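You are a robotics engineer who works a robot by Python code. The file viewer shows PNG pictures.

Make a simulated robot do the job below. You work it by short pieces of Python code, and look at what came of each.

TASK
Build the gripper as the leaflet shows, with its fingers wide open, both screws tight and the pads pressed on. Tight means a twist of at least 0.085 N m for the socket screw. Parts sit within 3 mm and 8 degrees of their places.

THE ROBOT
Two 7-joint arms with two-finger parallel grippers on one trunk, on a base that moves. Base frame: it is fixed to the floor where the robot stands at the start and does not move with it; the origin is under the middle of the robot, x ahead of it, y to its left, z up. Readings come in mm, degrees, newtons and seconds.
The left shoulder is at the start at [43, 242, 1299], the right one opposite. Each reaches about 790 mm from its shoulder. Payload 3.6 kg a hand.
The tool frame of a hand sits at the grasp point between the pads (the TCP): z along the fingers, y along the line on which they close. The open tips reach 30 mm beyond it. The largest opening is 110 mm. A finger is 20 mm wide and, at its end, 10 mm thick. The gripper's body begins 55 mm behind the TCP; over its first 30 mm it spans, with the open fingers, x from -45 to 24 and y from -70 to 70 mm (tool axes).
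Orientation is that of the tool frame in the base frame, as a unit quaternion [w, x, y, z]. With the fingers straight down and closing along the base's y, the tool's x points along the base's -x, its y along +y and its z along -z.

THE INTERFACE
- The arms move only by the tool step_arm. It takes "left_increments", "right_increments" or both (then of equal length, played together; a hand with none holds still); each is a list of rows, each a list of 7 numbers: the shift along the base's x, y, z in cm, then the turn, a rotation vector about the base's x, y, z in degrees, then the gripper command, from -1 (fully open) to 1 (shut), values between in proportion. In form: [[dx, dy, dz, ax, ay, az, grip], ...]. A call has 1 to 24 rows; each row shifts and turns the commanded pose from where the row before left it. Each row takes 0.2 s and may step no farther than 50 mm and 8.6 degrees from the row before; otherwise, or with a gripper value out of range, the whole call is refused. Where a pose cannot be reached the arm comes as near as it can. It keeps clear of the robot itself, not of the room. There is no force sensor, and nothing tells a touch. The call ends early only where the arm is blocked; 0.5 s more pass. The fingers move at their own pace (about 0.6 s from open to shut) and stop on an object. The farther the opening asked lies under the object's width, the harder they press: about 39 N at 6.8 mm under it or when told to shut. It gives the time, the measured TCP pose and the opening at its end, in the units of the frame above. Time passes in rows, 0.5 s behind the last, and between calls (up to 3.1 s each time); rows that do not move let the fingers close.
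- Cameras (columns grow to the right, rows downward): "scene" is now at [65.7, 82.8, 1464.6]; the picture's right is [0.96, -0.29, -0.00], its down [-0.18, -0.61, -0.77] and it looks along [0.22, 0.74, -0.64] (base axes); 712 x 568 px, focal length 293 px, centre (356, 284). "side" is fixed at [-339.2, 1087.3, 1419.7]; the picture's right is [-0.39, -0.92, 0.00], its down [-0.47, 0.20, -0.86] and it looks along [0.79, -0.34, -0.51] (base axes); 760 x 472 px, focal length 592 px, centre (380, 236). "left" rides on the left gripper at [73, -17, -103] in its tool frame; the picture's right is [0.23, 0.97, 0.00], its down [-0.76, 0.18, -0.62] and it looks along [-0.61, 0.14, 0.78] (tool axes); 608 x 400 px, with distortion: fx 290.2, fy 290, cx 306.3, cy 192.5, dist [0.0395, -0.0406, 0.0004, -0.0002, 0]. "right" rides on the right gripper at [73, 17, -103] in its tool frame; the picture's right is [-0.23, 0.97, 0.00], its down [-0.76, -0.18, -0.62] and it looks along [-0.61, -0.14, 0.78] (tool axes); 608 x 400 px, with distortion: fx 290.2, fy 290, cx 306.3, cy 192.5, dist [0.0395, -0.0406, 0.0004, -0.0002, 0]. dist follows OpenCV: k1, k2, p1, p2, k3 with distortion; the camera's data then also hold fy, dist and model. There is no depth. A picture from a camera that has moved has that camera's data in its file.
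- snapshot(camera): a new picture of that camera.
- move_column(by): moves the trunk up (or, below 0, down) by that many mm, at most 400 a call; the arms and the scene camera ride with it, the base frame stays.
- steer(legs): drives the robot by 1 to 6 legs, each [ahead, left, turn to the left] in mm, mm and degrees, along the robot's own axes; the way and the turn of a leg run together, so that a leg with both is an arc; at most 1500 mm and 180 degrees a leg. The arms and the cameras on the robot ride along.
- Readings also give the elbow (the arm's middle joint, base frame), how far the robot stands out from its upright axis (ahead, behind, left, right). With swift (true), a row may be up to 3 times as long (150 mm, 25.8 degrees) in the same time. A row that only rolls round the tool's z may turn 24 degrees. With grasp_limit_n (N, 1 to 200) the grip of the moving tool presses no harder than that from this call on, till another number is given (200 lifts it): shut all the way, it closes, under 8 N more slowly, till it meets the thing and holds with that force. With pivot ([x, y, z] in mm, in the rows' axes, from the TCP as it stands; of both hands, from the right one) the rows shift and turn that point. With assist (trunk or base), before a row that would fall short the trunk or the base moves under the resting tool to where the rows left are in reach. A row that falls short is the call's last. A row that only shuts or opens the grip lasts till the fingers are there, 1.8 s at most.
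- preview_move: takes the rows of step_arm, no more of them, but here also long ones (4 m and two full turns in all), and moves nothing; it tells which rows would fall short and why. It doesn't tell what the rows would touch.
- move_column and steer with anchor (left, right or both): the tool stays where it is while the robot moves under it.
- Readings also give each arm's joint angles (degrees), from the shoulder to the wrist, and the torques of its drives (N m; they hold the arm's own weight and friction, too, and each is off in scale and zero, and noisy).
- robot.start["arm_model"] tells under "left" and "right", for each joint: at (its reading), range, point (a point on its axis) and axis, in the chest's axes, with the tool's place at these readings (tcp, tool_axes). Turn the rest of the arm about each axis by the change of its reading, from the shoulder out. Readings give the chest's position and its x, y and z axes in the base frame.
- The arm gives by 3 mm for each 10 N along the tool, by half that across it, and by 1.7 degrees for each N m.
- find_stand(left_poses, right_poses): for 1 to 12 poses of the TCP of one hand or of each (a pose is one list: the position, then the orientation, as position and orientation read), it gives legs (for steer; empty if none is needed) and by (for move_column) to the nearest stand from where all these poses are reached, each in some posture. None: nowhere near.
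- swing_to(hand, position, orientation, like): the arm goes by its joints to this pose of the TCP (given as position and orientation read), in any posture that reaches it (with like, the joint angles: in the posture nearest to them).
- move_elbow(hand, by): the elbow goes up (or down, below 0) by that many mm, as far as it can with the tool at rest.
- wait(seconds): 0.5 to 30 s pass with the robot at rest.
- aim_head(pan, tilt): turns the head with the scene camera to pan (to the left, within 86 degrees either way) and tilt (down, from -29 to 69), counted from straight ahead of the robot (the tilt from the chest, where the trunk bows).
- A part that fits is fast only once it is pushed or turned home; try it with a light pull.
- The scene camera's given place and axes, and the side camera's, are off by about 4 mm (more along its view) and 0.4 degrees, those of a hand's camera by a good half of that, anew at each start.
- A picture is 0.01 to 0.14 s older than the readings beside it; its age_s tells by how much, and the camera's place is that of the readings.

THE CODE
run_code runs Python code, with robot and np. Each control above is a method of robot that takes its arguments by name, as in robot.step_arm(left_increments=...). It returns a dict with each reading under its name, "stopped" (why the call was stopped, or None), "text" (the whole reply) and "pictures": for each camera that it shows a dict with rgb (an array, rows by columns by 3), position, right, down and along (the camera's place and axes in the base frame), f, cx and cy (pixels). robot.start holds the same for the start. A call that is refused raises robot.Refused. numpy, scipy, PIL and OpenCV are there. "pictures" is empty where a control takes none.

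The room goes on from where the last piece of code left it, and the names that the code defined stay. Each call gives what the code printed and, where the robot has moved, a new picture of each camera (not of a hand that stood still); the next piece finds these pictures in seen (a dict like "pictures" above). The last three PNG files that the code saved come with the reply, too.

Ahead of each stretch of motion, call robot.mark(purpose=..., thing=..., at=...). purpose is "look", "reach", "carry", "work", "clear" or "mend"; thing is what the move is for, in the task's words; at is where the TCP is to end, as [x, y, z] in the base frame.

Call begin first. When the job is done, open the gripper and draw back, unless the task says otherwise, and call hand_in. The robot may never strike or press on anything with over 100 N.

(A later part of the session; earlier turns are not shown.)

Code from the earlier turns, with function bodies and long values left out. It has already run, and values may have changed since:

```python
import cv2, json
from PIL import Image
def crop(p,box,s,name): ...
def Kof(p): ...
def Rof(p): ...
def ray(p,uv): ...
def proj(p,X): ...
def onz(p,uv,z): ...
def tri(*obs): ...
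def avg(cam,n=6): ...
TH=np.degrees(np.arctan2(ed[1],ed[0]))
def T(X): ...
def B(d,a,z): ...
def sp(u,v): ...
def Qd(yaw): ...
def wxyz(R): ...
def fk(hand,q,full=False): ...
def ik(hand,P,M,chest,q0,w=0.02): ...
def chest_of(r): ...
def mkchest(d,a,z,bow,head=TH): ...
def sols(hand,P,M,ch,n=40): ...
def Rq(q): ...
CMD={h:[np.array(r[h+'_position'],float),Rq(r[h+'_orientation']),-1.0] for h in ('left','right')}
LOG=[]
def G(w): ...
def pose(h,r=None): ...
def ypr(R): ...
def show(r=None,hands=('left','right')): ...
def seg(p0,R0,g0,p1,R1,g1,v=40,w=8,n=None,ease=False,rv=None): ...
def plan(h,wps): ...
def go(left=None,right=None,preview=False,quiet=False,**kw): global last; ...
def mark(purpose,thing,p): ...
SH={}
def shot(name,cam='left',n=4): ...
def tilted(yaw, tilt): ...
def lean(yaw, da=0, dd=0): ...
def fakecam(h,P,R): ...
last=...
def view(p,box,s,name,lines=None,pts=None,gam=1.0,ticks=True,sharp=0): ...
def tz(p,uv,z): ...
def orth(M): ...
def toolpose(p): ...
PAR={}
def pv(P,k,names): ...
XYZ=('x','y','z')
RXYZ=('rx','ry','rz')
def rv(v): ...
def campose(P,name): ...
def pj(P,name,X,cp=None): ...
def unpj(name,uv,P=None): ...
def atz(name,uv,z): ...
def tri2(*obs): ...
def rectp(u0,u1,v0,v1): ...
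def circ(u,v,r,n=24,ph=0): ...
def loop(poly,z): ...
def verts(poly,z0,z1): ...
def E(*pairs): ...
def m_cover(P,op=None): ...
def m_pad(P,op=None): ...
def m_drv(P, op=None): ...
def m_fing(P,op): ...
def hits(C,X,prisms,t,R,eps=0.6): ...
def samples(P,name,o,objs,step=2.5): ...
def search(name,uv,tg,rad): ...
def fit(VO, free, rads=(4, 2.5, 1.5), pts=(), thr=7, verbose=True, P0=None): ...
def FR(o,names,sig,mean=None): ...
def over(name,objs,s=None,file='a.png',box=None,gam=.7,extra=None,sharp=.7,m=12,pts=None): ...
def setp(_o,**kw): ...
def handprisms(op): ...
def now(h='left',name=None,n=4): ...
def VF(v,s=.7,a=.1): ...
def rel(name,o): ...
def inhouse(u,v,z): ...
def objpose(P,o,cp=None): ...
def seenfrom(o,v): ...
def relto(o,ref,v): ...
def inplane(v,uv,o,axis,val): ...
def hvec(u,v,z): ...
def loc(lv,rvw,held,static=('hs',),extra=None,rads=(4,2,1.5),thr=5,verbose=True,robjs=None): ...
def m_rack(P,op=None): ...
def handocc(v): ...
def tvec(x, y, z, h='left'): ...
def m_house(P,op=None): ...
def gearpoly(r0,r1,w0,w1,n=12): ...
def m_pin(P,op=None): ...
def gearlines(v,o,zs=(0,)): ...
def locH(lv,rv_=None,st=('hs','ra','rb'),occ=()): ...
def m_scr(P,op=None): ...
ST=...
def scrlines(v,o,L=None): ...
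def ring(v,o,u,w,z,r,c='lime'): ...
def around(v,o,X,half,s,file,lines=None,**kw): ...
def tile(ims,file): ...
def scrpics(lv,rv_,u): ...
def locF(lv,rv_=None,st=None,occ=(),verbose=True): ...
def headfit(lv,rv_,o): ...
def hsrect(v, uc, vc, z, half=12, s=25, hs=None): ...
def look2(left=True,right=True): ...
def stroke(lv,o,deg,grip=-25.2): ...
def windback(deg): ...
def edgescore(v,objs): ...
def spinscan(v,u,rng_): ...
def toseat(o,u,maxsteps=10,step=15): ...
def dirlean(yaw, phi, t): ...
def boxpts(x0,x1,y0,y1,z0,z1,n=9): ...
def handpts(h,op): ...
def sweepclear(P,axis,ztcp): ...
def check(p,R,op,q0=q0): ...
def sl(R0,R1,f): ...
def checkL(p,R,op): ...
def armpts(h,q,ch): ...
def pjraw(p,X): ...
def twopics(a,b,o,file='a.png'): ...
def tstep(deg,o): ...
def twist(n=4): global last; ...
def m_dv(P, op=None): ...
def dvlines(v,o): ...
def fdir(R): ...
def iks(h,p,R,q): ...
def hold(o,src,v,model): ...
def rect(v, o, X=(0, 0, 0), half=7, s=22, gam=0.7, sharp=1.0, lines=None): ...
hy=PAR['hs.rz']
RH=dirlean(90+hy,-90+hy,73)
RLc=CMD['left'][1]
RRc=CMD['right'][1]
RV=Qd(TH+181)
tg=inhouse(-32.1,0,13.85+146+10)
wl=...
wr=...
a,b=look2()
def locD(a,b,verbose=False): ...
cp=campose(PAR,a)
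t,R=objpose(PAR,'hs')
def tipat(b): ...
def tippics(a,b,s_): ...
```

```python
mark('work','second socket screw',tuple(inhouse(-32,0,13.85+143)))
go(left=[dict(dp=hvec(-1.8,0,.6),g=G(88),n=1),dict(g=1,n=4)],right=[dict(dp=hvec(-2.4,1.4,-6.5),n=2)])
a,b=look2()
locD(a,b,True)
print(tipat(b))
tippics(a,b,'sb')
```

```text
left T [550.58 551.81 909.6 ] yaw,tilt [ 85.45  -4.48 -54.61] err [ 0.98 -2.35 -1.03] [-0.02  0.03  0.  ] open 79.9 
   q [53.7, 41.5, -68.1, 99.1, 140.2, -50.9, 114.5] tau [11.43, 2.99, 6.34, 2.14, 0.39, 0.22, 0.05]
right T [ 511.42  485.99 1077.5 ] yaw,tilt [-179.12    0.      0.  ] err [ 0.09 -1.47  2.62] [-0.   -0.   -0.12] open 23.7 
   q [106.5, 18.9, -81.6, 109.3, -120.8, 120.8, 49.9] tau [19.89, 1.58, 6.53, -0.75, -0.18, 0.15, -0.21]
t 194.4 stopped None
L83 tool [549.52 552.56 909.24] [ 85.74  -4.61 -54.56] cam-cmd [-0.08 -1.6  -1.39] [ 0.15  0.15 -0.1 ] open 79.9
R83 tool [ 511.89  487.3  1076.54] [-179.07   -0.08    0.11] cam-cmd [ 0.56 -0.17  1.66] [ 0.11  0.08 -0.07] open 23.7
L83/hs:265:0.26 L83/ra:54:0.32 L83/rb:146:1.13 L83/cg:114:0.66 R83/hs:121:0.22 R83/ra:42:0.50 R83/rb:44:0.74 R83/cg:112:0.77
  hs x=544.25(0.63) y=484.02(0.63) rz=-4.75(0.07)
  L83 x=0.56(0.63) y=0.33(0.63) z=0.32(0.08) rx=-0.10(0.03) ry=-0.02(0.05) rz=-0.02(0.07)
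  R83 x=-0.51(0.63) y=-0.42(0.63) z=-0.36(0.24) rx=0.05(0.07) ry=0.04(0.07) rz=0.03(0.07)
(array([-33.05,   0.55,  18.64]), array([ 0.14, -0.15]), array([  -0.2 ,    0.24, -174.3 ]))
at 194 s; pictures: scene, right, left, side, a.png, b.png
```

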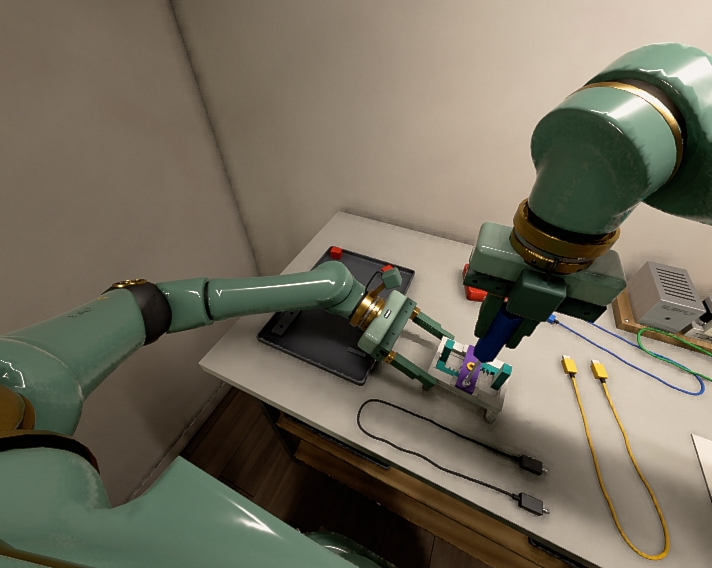

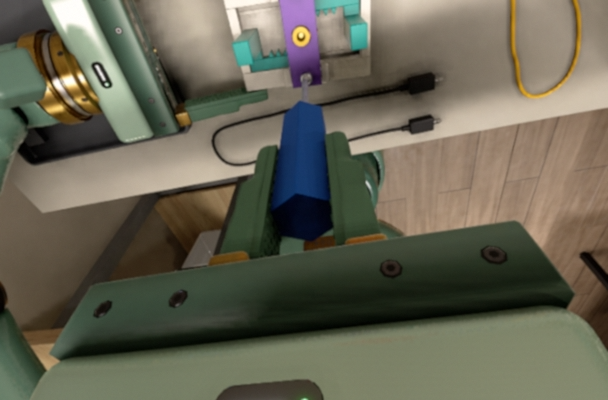

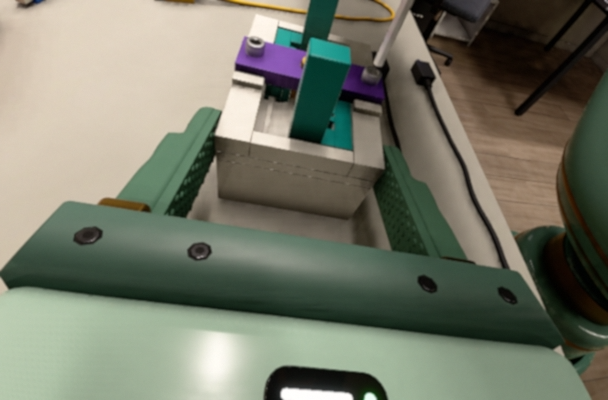

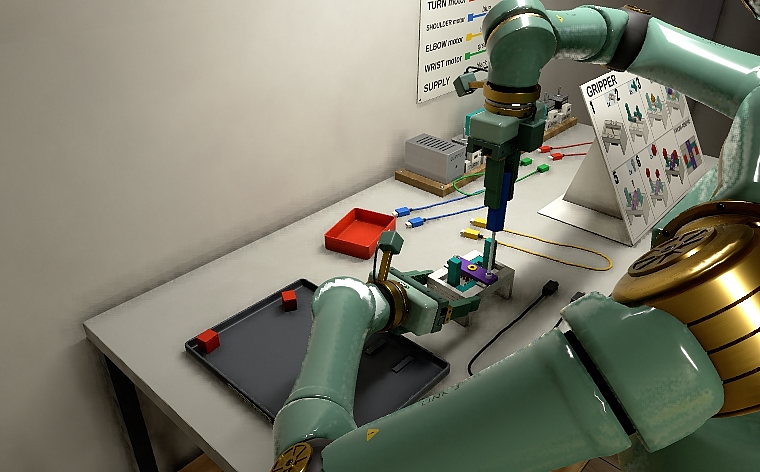

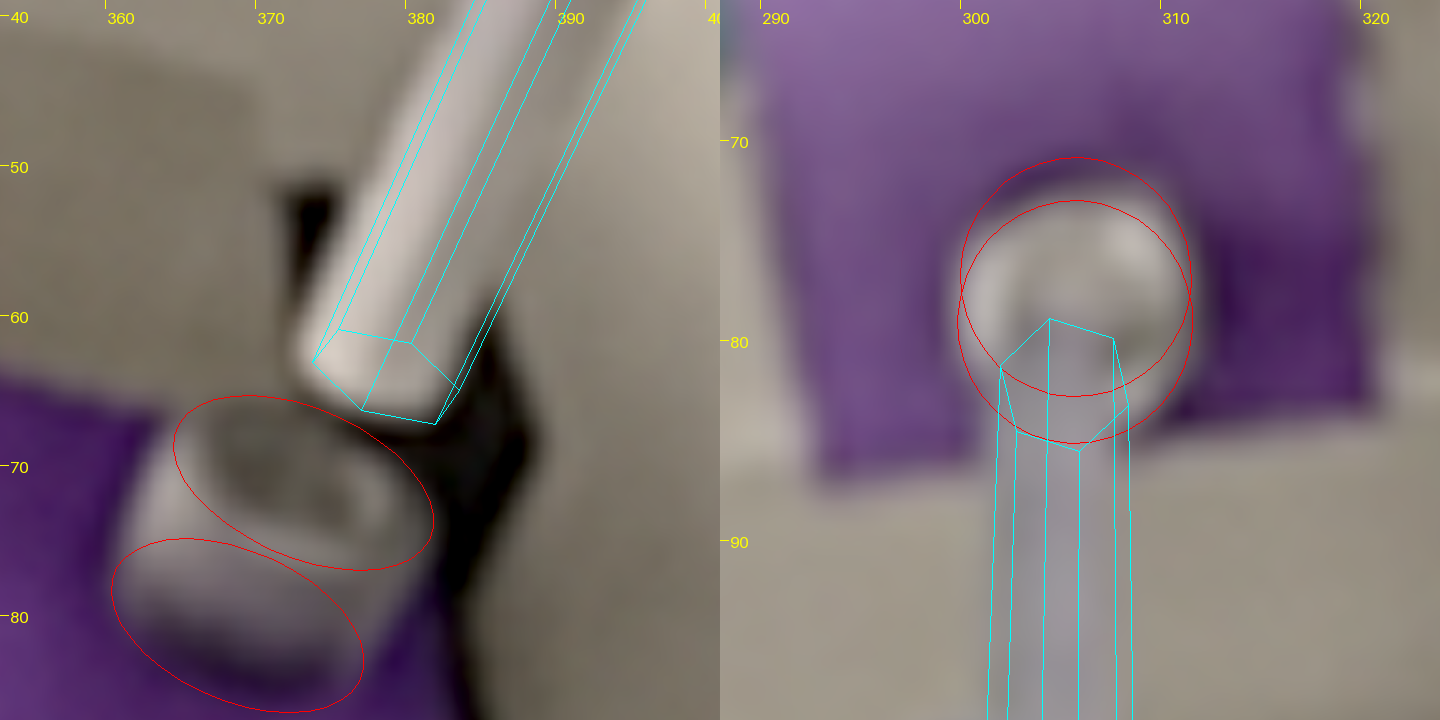

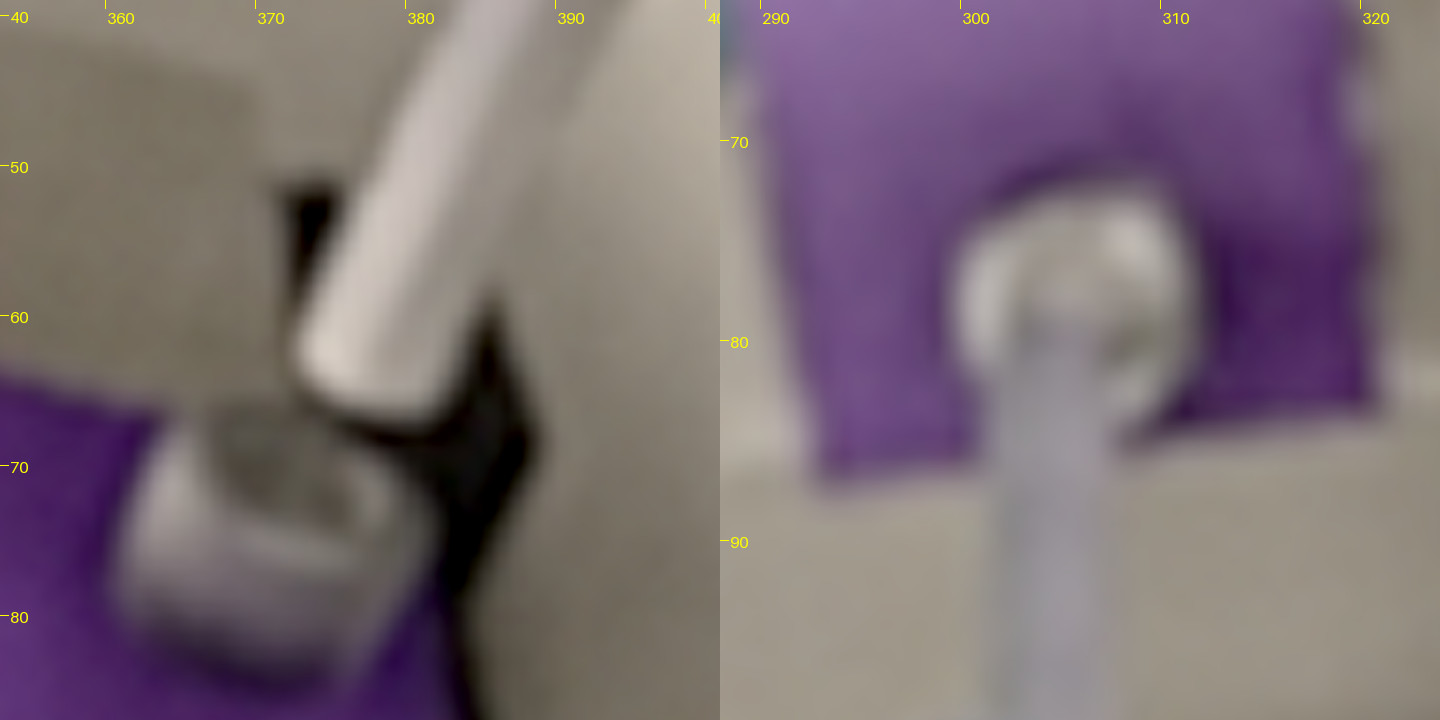

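```python
setp('dr',x=-.65,y=-.15);setp('sb',x=-31.95)
print(tipat(b))
go(right=[dict(dp=hvec(.7,-.6,-3.4),n=1)])
a,b=look2()
locD(a,b)
print(tipat(b))
tippics(a,b,'sb')
```

```text
(array([-32.72,   0.73,  18.64]), array([ 0.14, -0.15]), array([  -0.2 ,    0.24, -174.3 ]))
right T [ 512.22  486.07 1072.5 ] yaw,tilt [-179.12   -0.11    0.02] err [ 0.25 -0.74  1.02] [-0.03  0.11 -0.12] open 23.7 
   q [106.1, 19.1, -81.9, 109.5, -121.0, 120.4, 50.0] tau [19.76, 1.51, 6.87, -0.4, -0.29, 0.08, -0.13]
t 194.9 stopped None
L84 tool [549.63 552.57 909.27] [ 85.76  -4.61 -54.56] cam-cmd [ 0.04 -1.59 -1.36] [ 0.13  0.16 -0.11] open 79.9
R84 tool [ 512.97  485.84 1072.96] [-179.08   -0.11    0.06] cam-cmd [ 1.   -0.97  1.48] [ 0.06  0.11 -0.08] open 23.7
(array([-31.88,  -0.06,  14.61]), array([ 0.17, -0.13]), array([  -0.24,    0.2 , -174.33]))
at 195 s; pictures: scene, right, side, a.png, b.png
```

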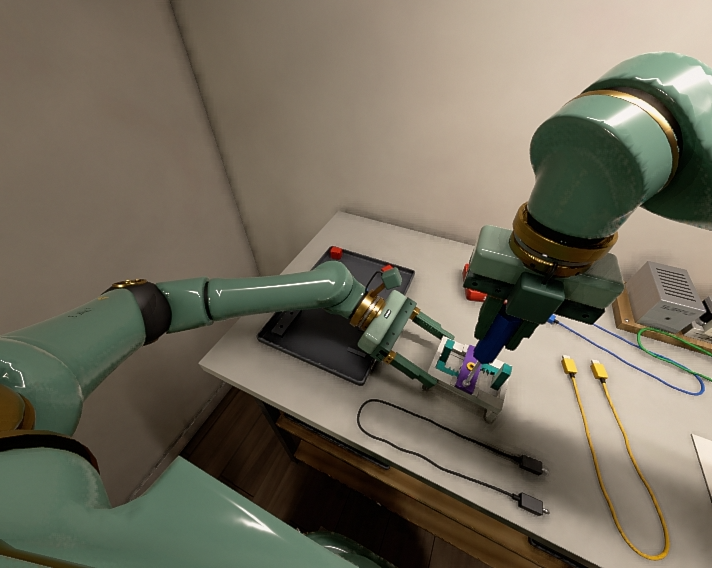

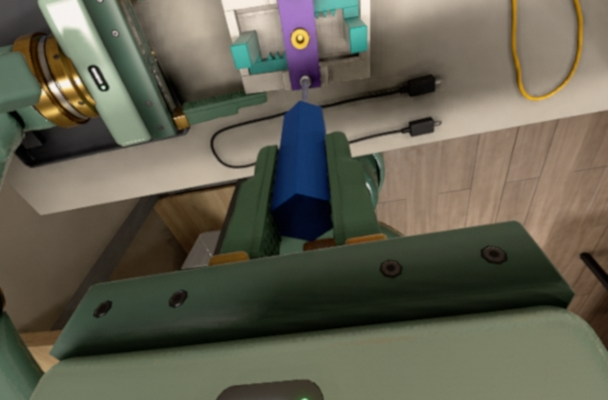

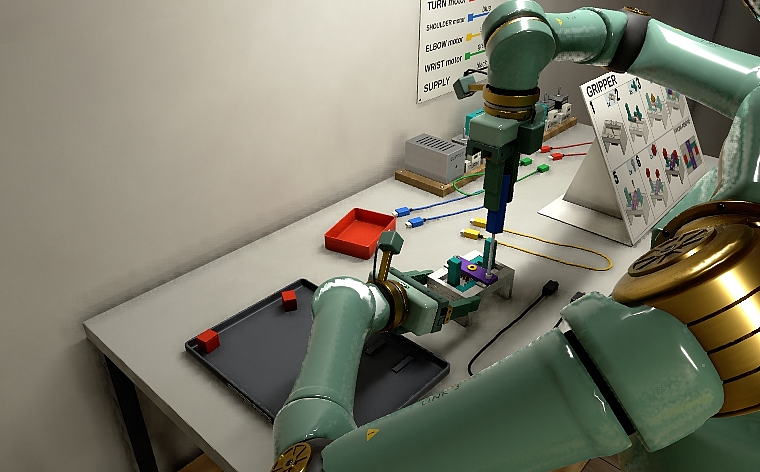

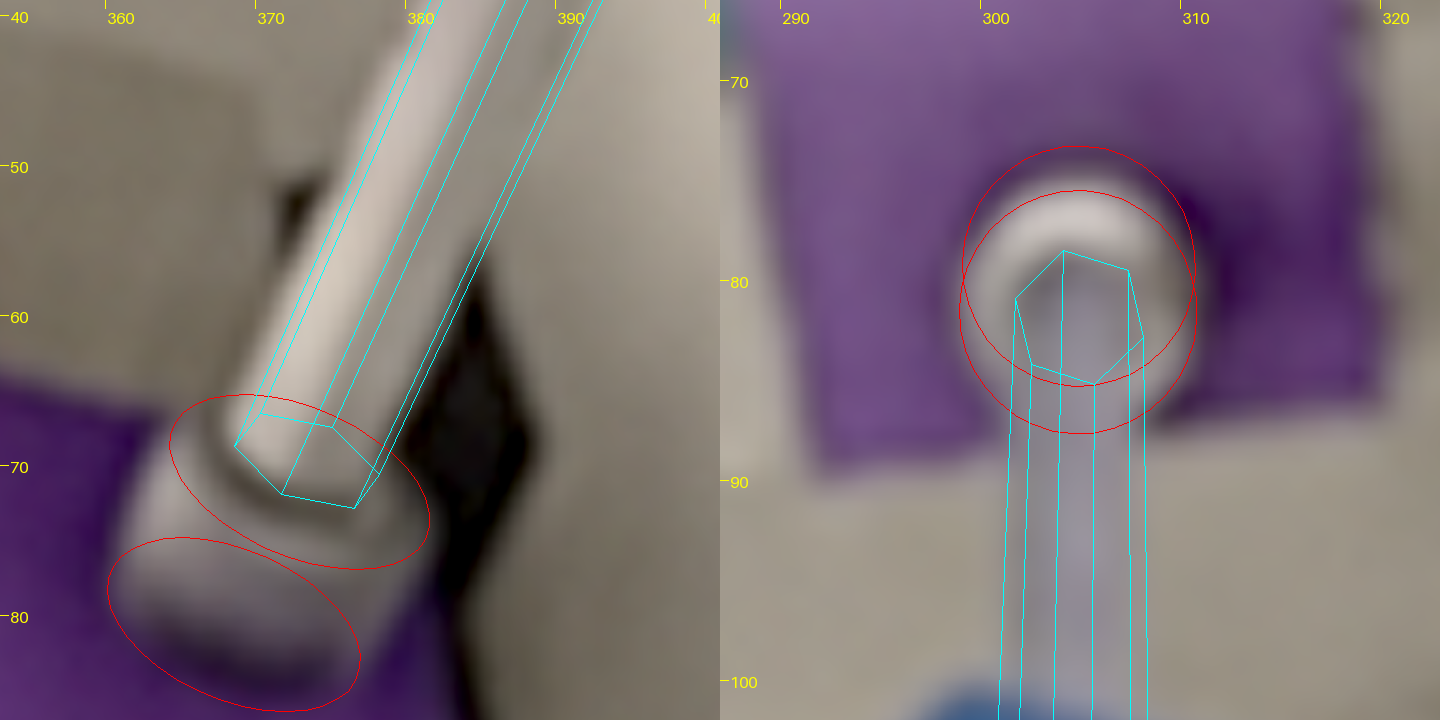

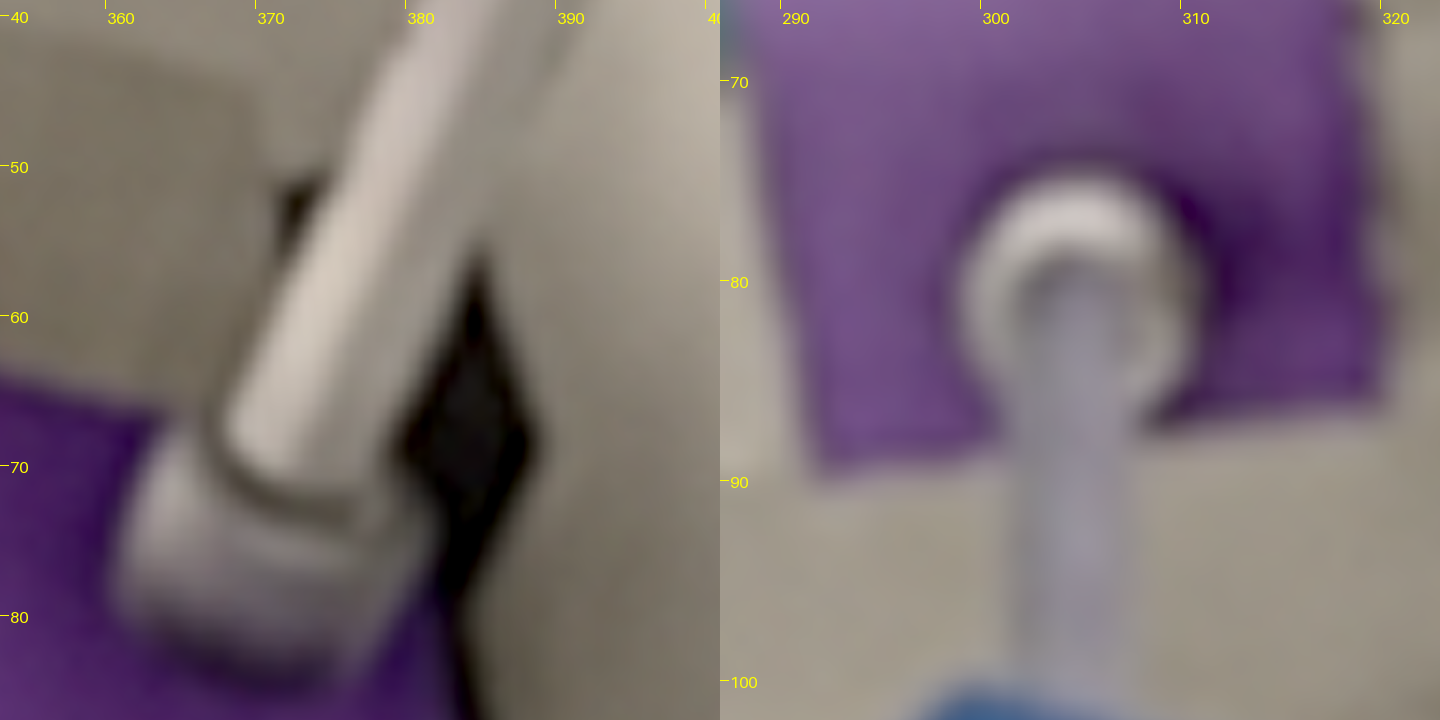

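```python
go(right=[dict(dp=(0,0,-5),n=2)])
a,b=look2()
locD(a,b)
print(tipat(b))
tippics(a,b,'sb')
```

```text
right T [ 510.47  487.3  1068.8 ] yaw,tilt [-179.12    0.07   -0.25] err [-1.5   0.49  2.32] [-0.2  -0.16 -0.12] open 23.7 
   q [105.7, 18.9, -82.3, 109.7, -121.4, 120.2, 50.5] tau [17.21, 1.25, 5.88, 0.04, -0.17, -0.14, -0.13]
t 195.8 stopped None
L85 tool [549.68 552.61 909.24] [ 85.74  -4.59 -54.56] cam-cmd [ 0.08 -1.56 -1.39] [ 0.15  0.14 -0.09] open 79.9
R85 tool [ 511.33  485.99 1068.3 ] [-179.19   -0.03   -0.14] cam-cmd [-0.64 -0.82  1.82] [-0.14  0.03 -0.19] open 23.7
(array([-32.64,  -0.2 ,  10.54]), array([0.06, 0.08]), array([  -0.09,   -0.12, -174.42]))
at 196 s; pictures: scene, right, side, a.png, b.png
```

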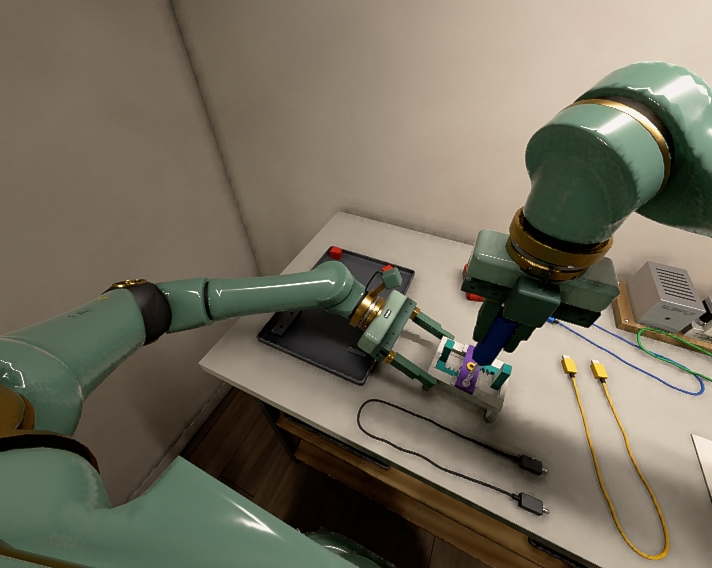

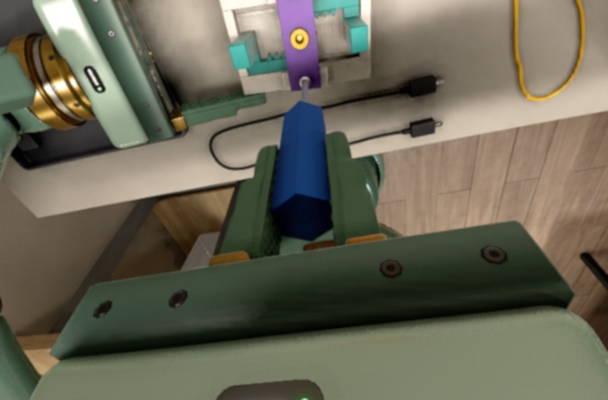

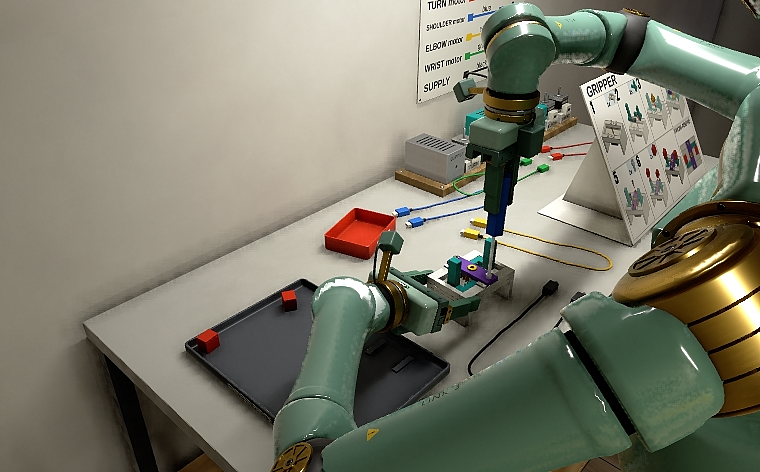

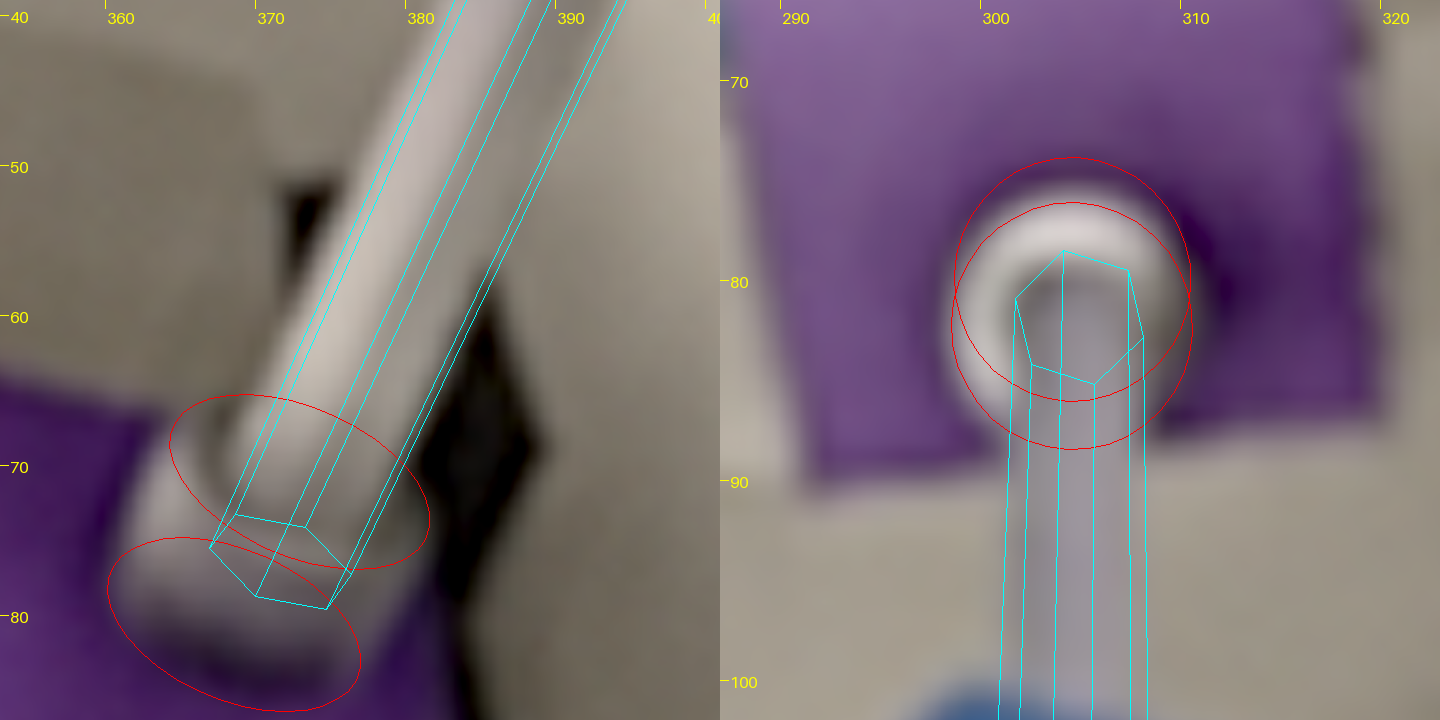

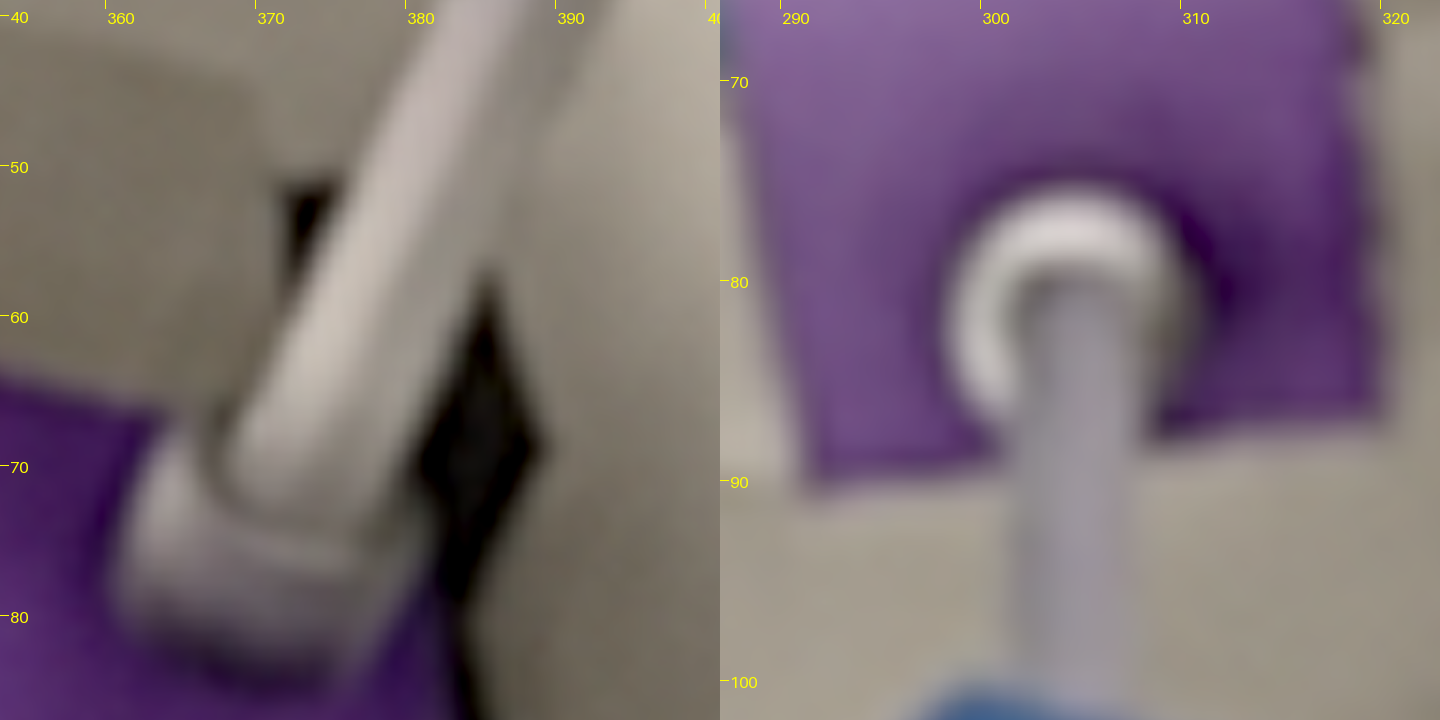

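```python
tau=[l['right_joint torques'][6] for l in LOG if 'right_joint torques' in l][-8:];print(tau,np.mean(tau))
TZ=-0.155;TURN=[0.];HIST=[]
def dstep(deg):
    go(right=[dict(roll=-deg,n=1)],quiet=True);TURN[0]+=deg
    t=last['right_joint torques'][6]-TZ;p,R=pose('right');lag=np.degrees((R*CMD['right'][1].inv()).as_rotvec())[2]
    HIST.append((TURN[0],t,lag));print('turn %.1f twist %.2f lag %.2f'%(TURN[0],t,lag),'open',last['right_opening'],'z',last['right_position'][2],'J1',last['right_joint torques'][0])
    return t
for d in (3,2,2,2,2,2):
    if dstep(d)>.09: break
```

```text
[-0.12, -0.08, -0.13, -0.18, -0.25, -0.21, -0.13, -0.13] -0.15375
turn 3.0 twist -0.05 lag 0.30 open 23.7 z 1068.3 J1 16.77
turn 5.0 twist 0.04 lag 0.09 open 23.7 z 1067.4 J1 17.45
turn 7.0 twist 0.02 lag 0.00 open 23.7 z 1067.4 J1 17.42
turn 9.0 twist 0.07 lag 0.14 open 23.7 z 1067.3 J1 19.19
turn 11.0 twist 0.04 lag 0.18 open 23.7 z 1067.3 J1 18.08
turn 13.0 twist 0.11 lag 0.44 open 23.7 z 1067.3 J1 18.08
at 199 s; pictures: scene, right, side
```

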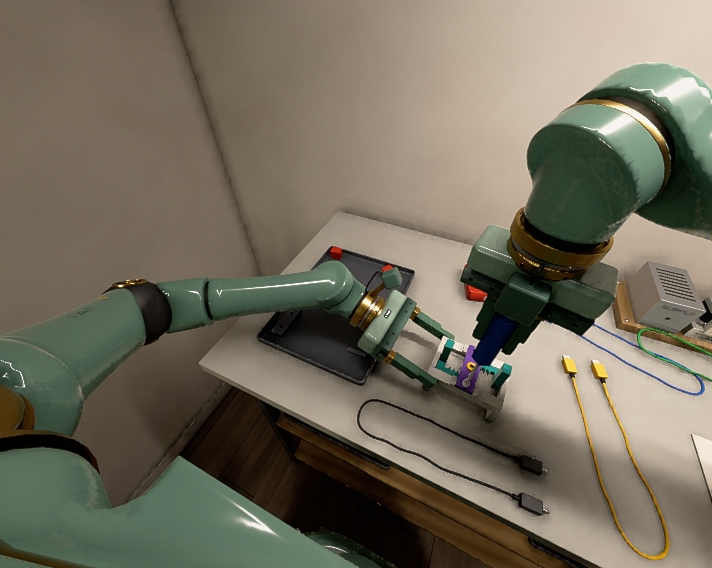

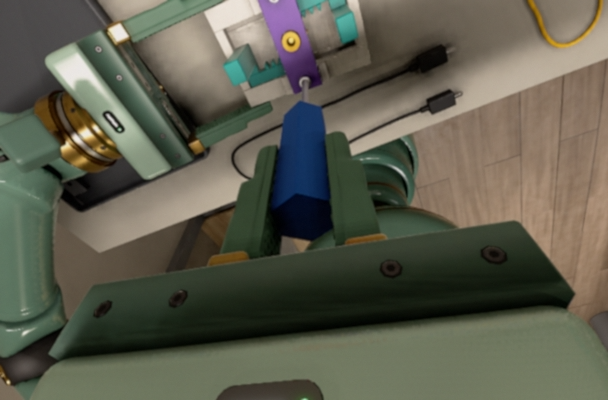

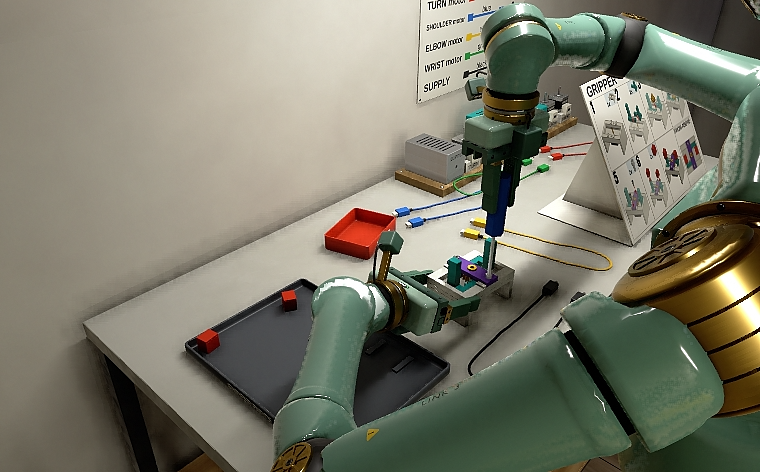

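```python
prev=.11
for i in range(5):
    t=dstep(2)
    if (t+prev)/2>.14 or t>.2: break
    prev=t
twist(3)
```

```text
turn 15.0 twist 0.11 lag 0.25 open 23.7 z 1067.3 J1 16.49
turn 17.0 twist 0.05 lag 0.42 open 23.7 z 1067.3 J1 16.65
turn 19.0 twist 0.14 lag 0.12 open 23.7 z 1067.3 J1 17.86
turn 21.0 twist 0.12 lag 0.28 open 23.7 z 1067.3 J1 17.11
turn 23.0 twist 0.04 lag 0.33 open 23.7 z 1067.4 J1 16.66
twist [0.05 0.06 0.06] mean 0.062
at 202 s; pictures: scene, right, side
```

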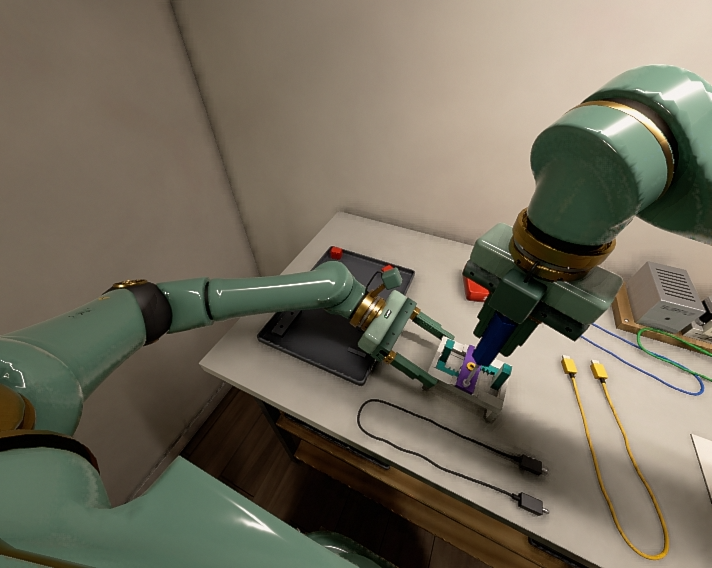

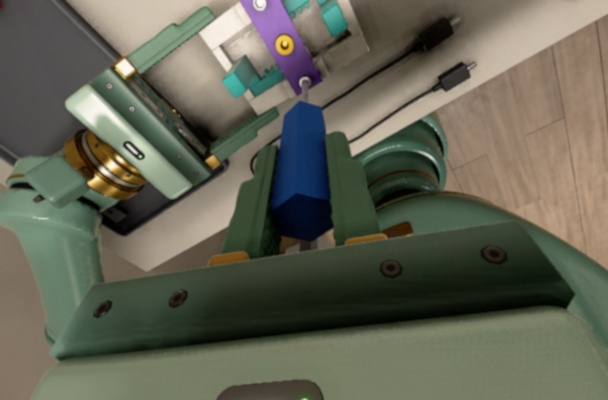

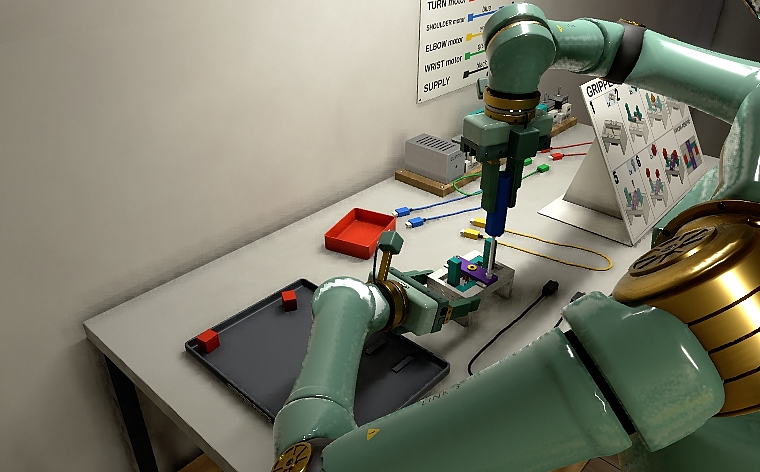

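```python
prev=.07
for i in range(4):
    t=dstep(7)
    if (t+prev)/2>.16 or t>.22: break
    prev=t
twist(2)
a,b=look2()
locD(a,b)
print(tipat(b),pv(PAR,'hs',('x','y','rz')))
tippics(a,b,'sb')
```

```text
turn 30.0 twist 0.10 lag 0.11 open 23.7 z 1067.5 J1 17.79
turn 37.0 twist 0.05 lag 0.56 open 23.7 z 1067.5 J1 17.28
turn 44.0 twist 0.18 lag 0.64 open 23.7 z 1067.5 J1 16.17
turn 51.0 twist 0.10 lag 0.16 open 23.7 z 1067.5 J1 16.29
twist [0.05 0.08] mean 0.065
L86 tool [549.72 552.48 909.21] [ 85.63  -4.64 -54.57] cam-cmd [ 0.13 -1.69 -1.42] [ 0.09  0.13 -0.14] open 79.9
R86 tool [ 512.61  486.75 1067.4 ] [130.04   0.1    0.56] cam-cmd [ 0.63 -0.06  0.92] [ 0.56 -0.1   0.03] open 23.7
(array([-32.6 ,   0.48,  10.03]), array([-0.04, -0.6 ]), array([  0.24,  -0.73, 134.83])) [544.81 484.12  -4.77]
at 206 s; pictures: scene, right, side, a.png, b.png
```

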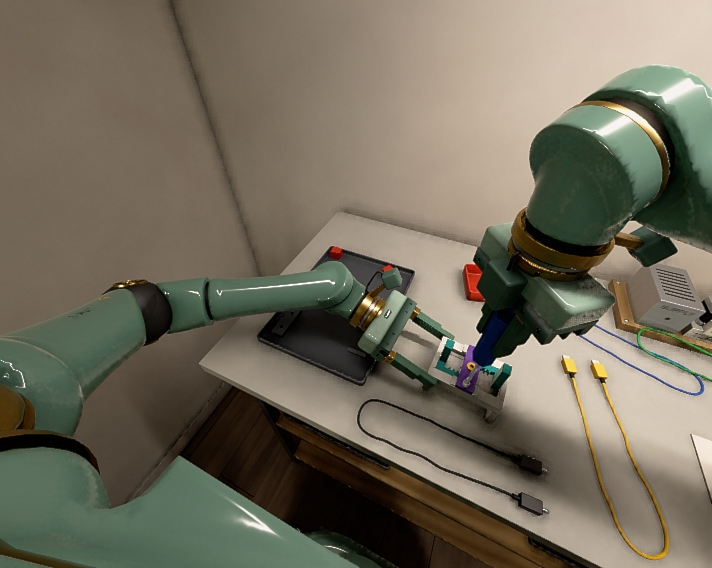

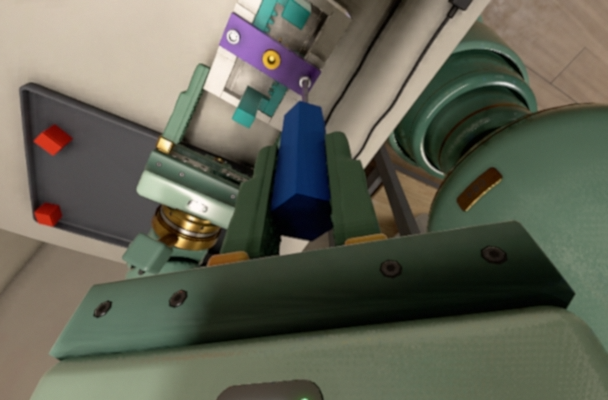

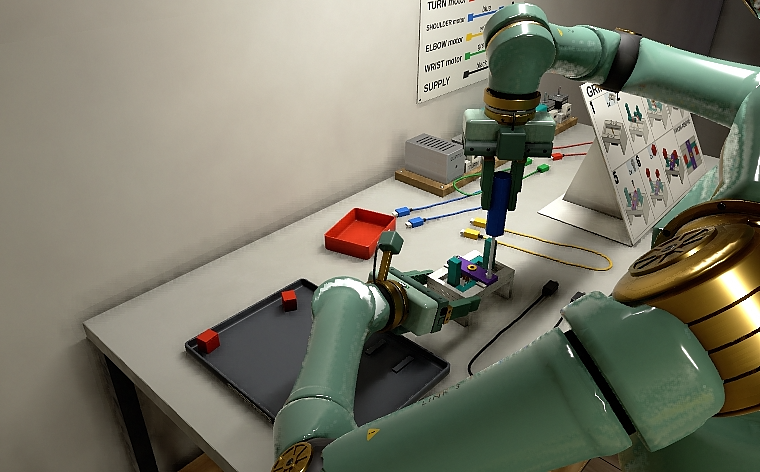

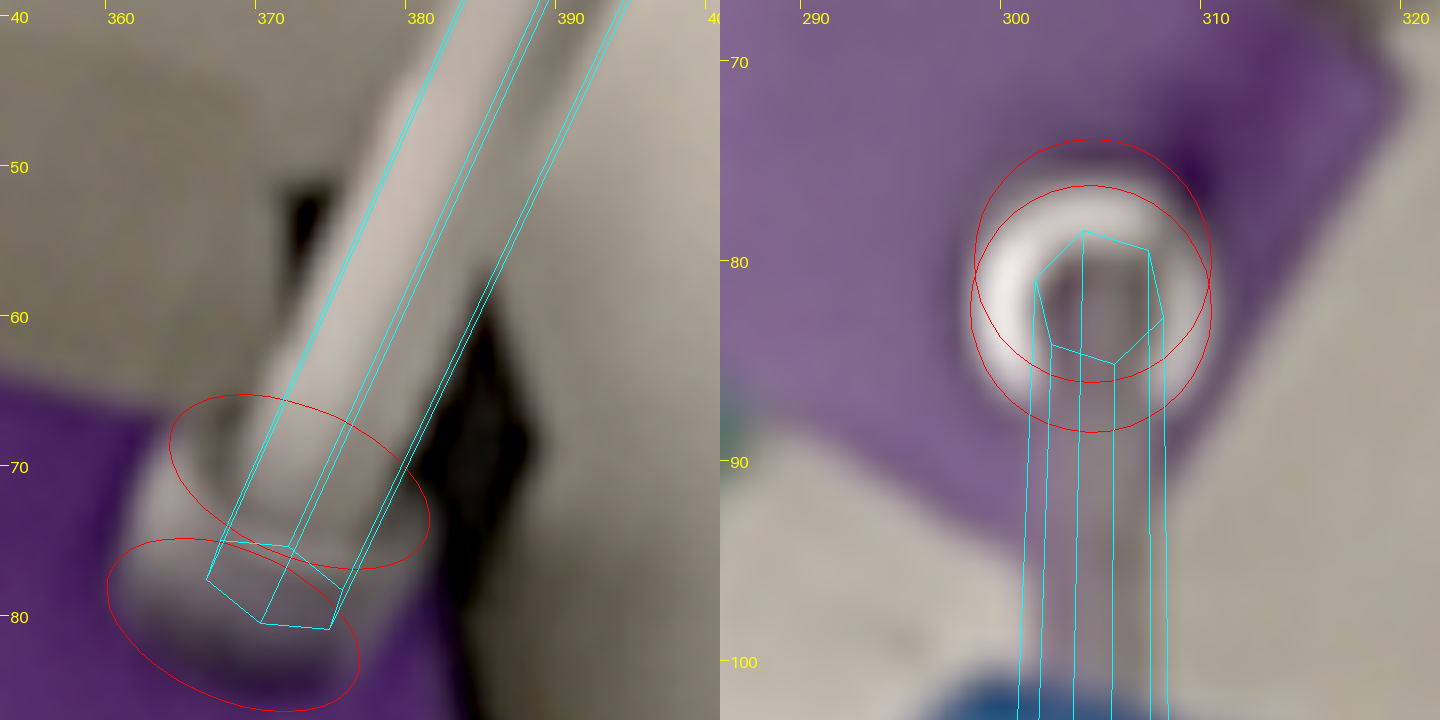

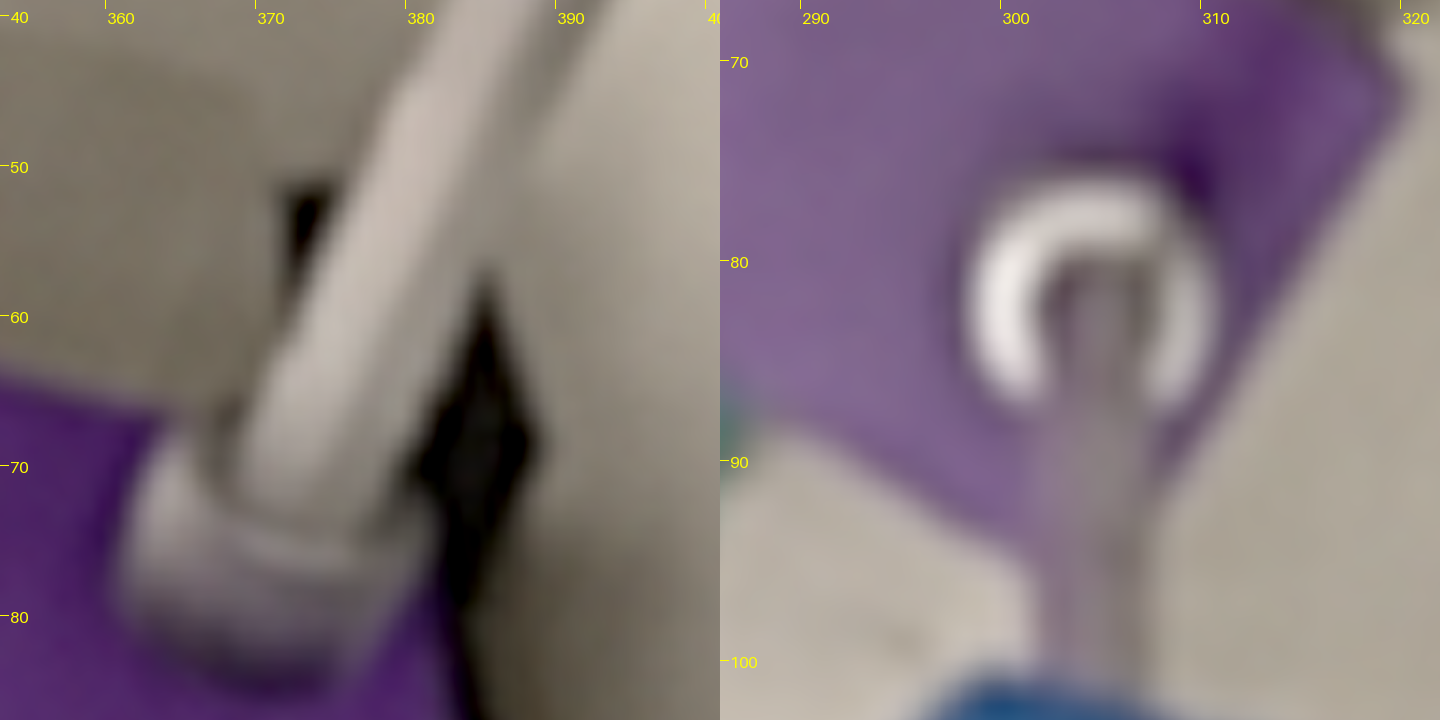

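```python
prev=.1
for i in range(4):
    t=dstep(10)
    if (t+prev)/2>.17 or t>.23: break
    prev=t
twist(2)
print(last['right_joint angles'])
```

```text
turn 61.0 twist 0.10 lag 0.53 open 23.7 z 1067.5 J1 18.58
turn 71.0 twist 0.14 lag 0.67 open 23.7 z 1067.9 J1 17.11
turn 81.0 twist 0.21 lag 0.52 open 23.7 z 1067.9 J1 17.17
twist [0.2  0.14] mean 0.165
[96.6, 17.6, -72.7, 110.0, -135.9, 134.0, 123.1]
at 208 s; pictures: scene, right, side
```

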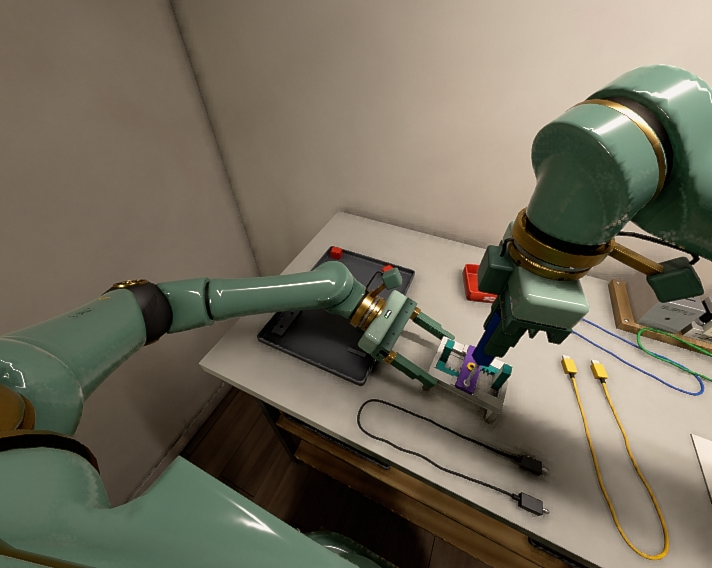

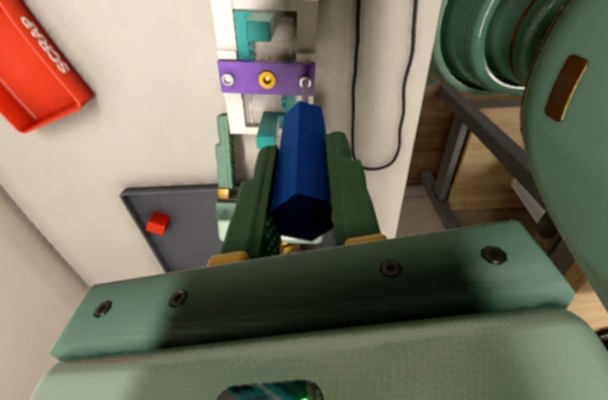

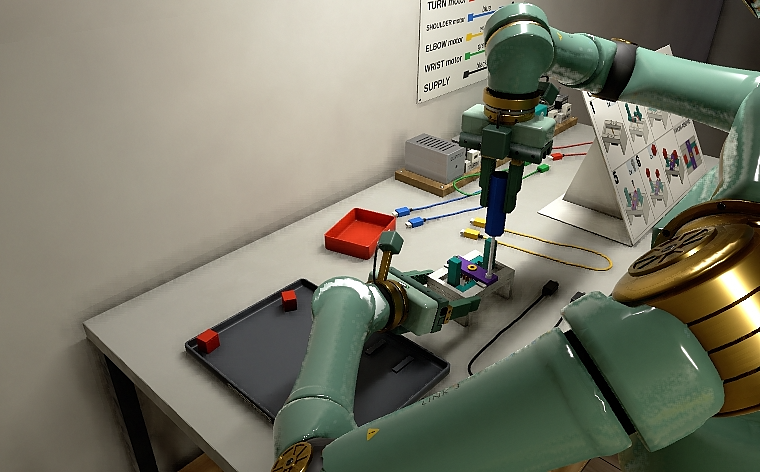

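```python
H2=list(HIST)
pr=T(CMD['right'][0]);tg=pr+hvec(63.9,0,0)+np.array([0,0,9.5])
mark('work','first socket screw',tuple(inhouse(32,0,13.85+143)))
go(right=[dict(dp=(0,0,3.5),roll=1.5,n=1),dict(dp=(0,0,9.5),n=1),dict(p=(tg[0],tg[1],tg[2]),roll=33.5,n=4),dict(roll=TURN[0]-35,n=2)])
a,b=look2()
locD(a,b)
print(tipat(b),pv(PAR,'hs',('x','y','rz')))
tippics(a,b,'sa')
```

```text
right T [ 576.15  478.93 1074.9 ] yaw,tilt [-179.12    0.27    0.18] err [ 0.49 -2.56 -1.08] [ 0.27 -0.17 -0.12] open 24.0 
   q [108.1, 18.3, -85.4, 96.3, -120.6, 118.6, 38.4] tau [21.01, 1.13, 7.23, -0.7, -0.2, 0.05, -0.07]
t 210.4 stopped None
L87 tool [550.3  553.06 909.81] [ 85.33  -4.65 -54.62] cam-cmd [ 0.7  -1.11 -0.82] [-0.08  0.06 -0.18] open 79.9
R87 tool [ 575.36  480.31 1076.03] [-179.11    0.1     0.2 ] cam-cmd [-0.3  -1.18  0.05] [ 0.2  -0.1  -0.11] open 24.0
(array([30.79, -0.73, 16.9 ]), array([-0.08, -0.21]), array([   0.13,    0.32, -175.19])) [545.31 483.6   -3.99]
at 210 s; pictures: scene, right, side, a.png, b.png
```

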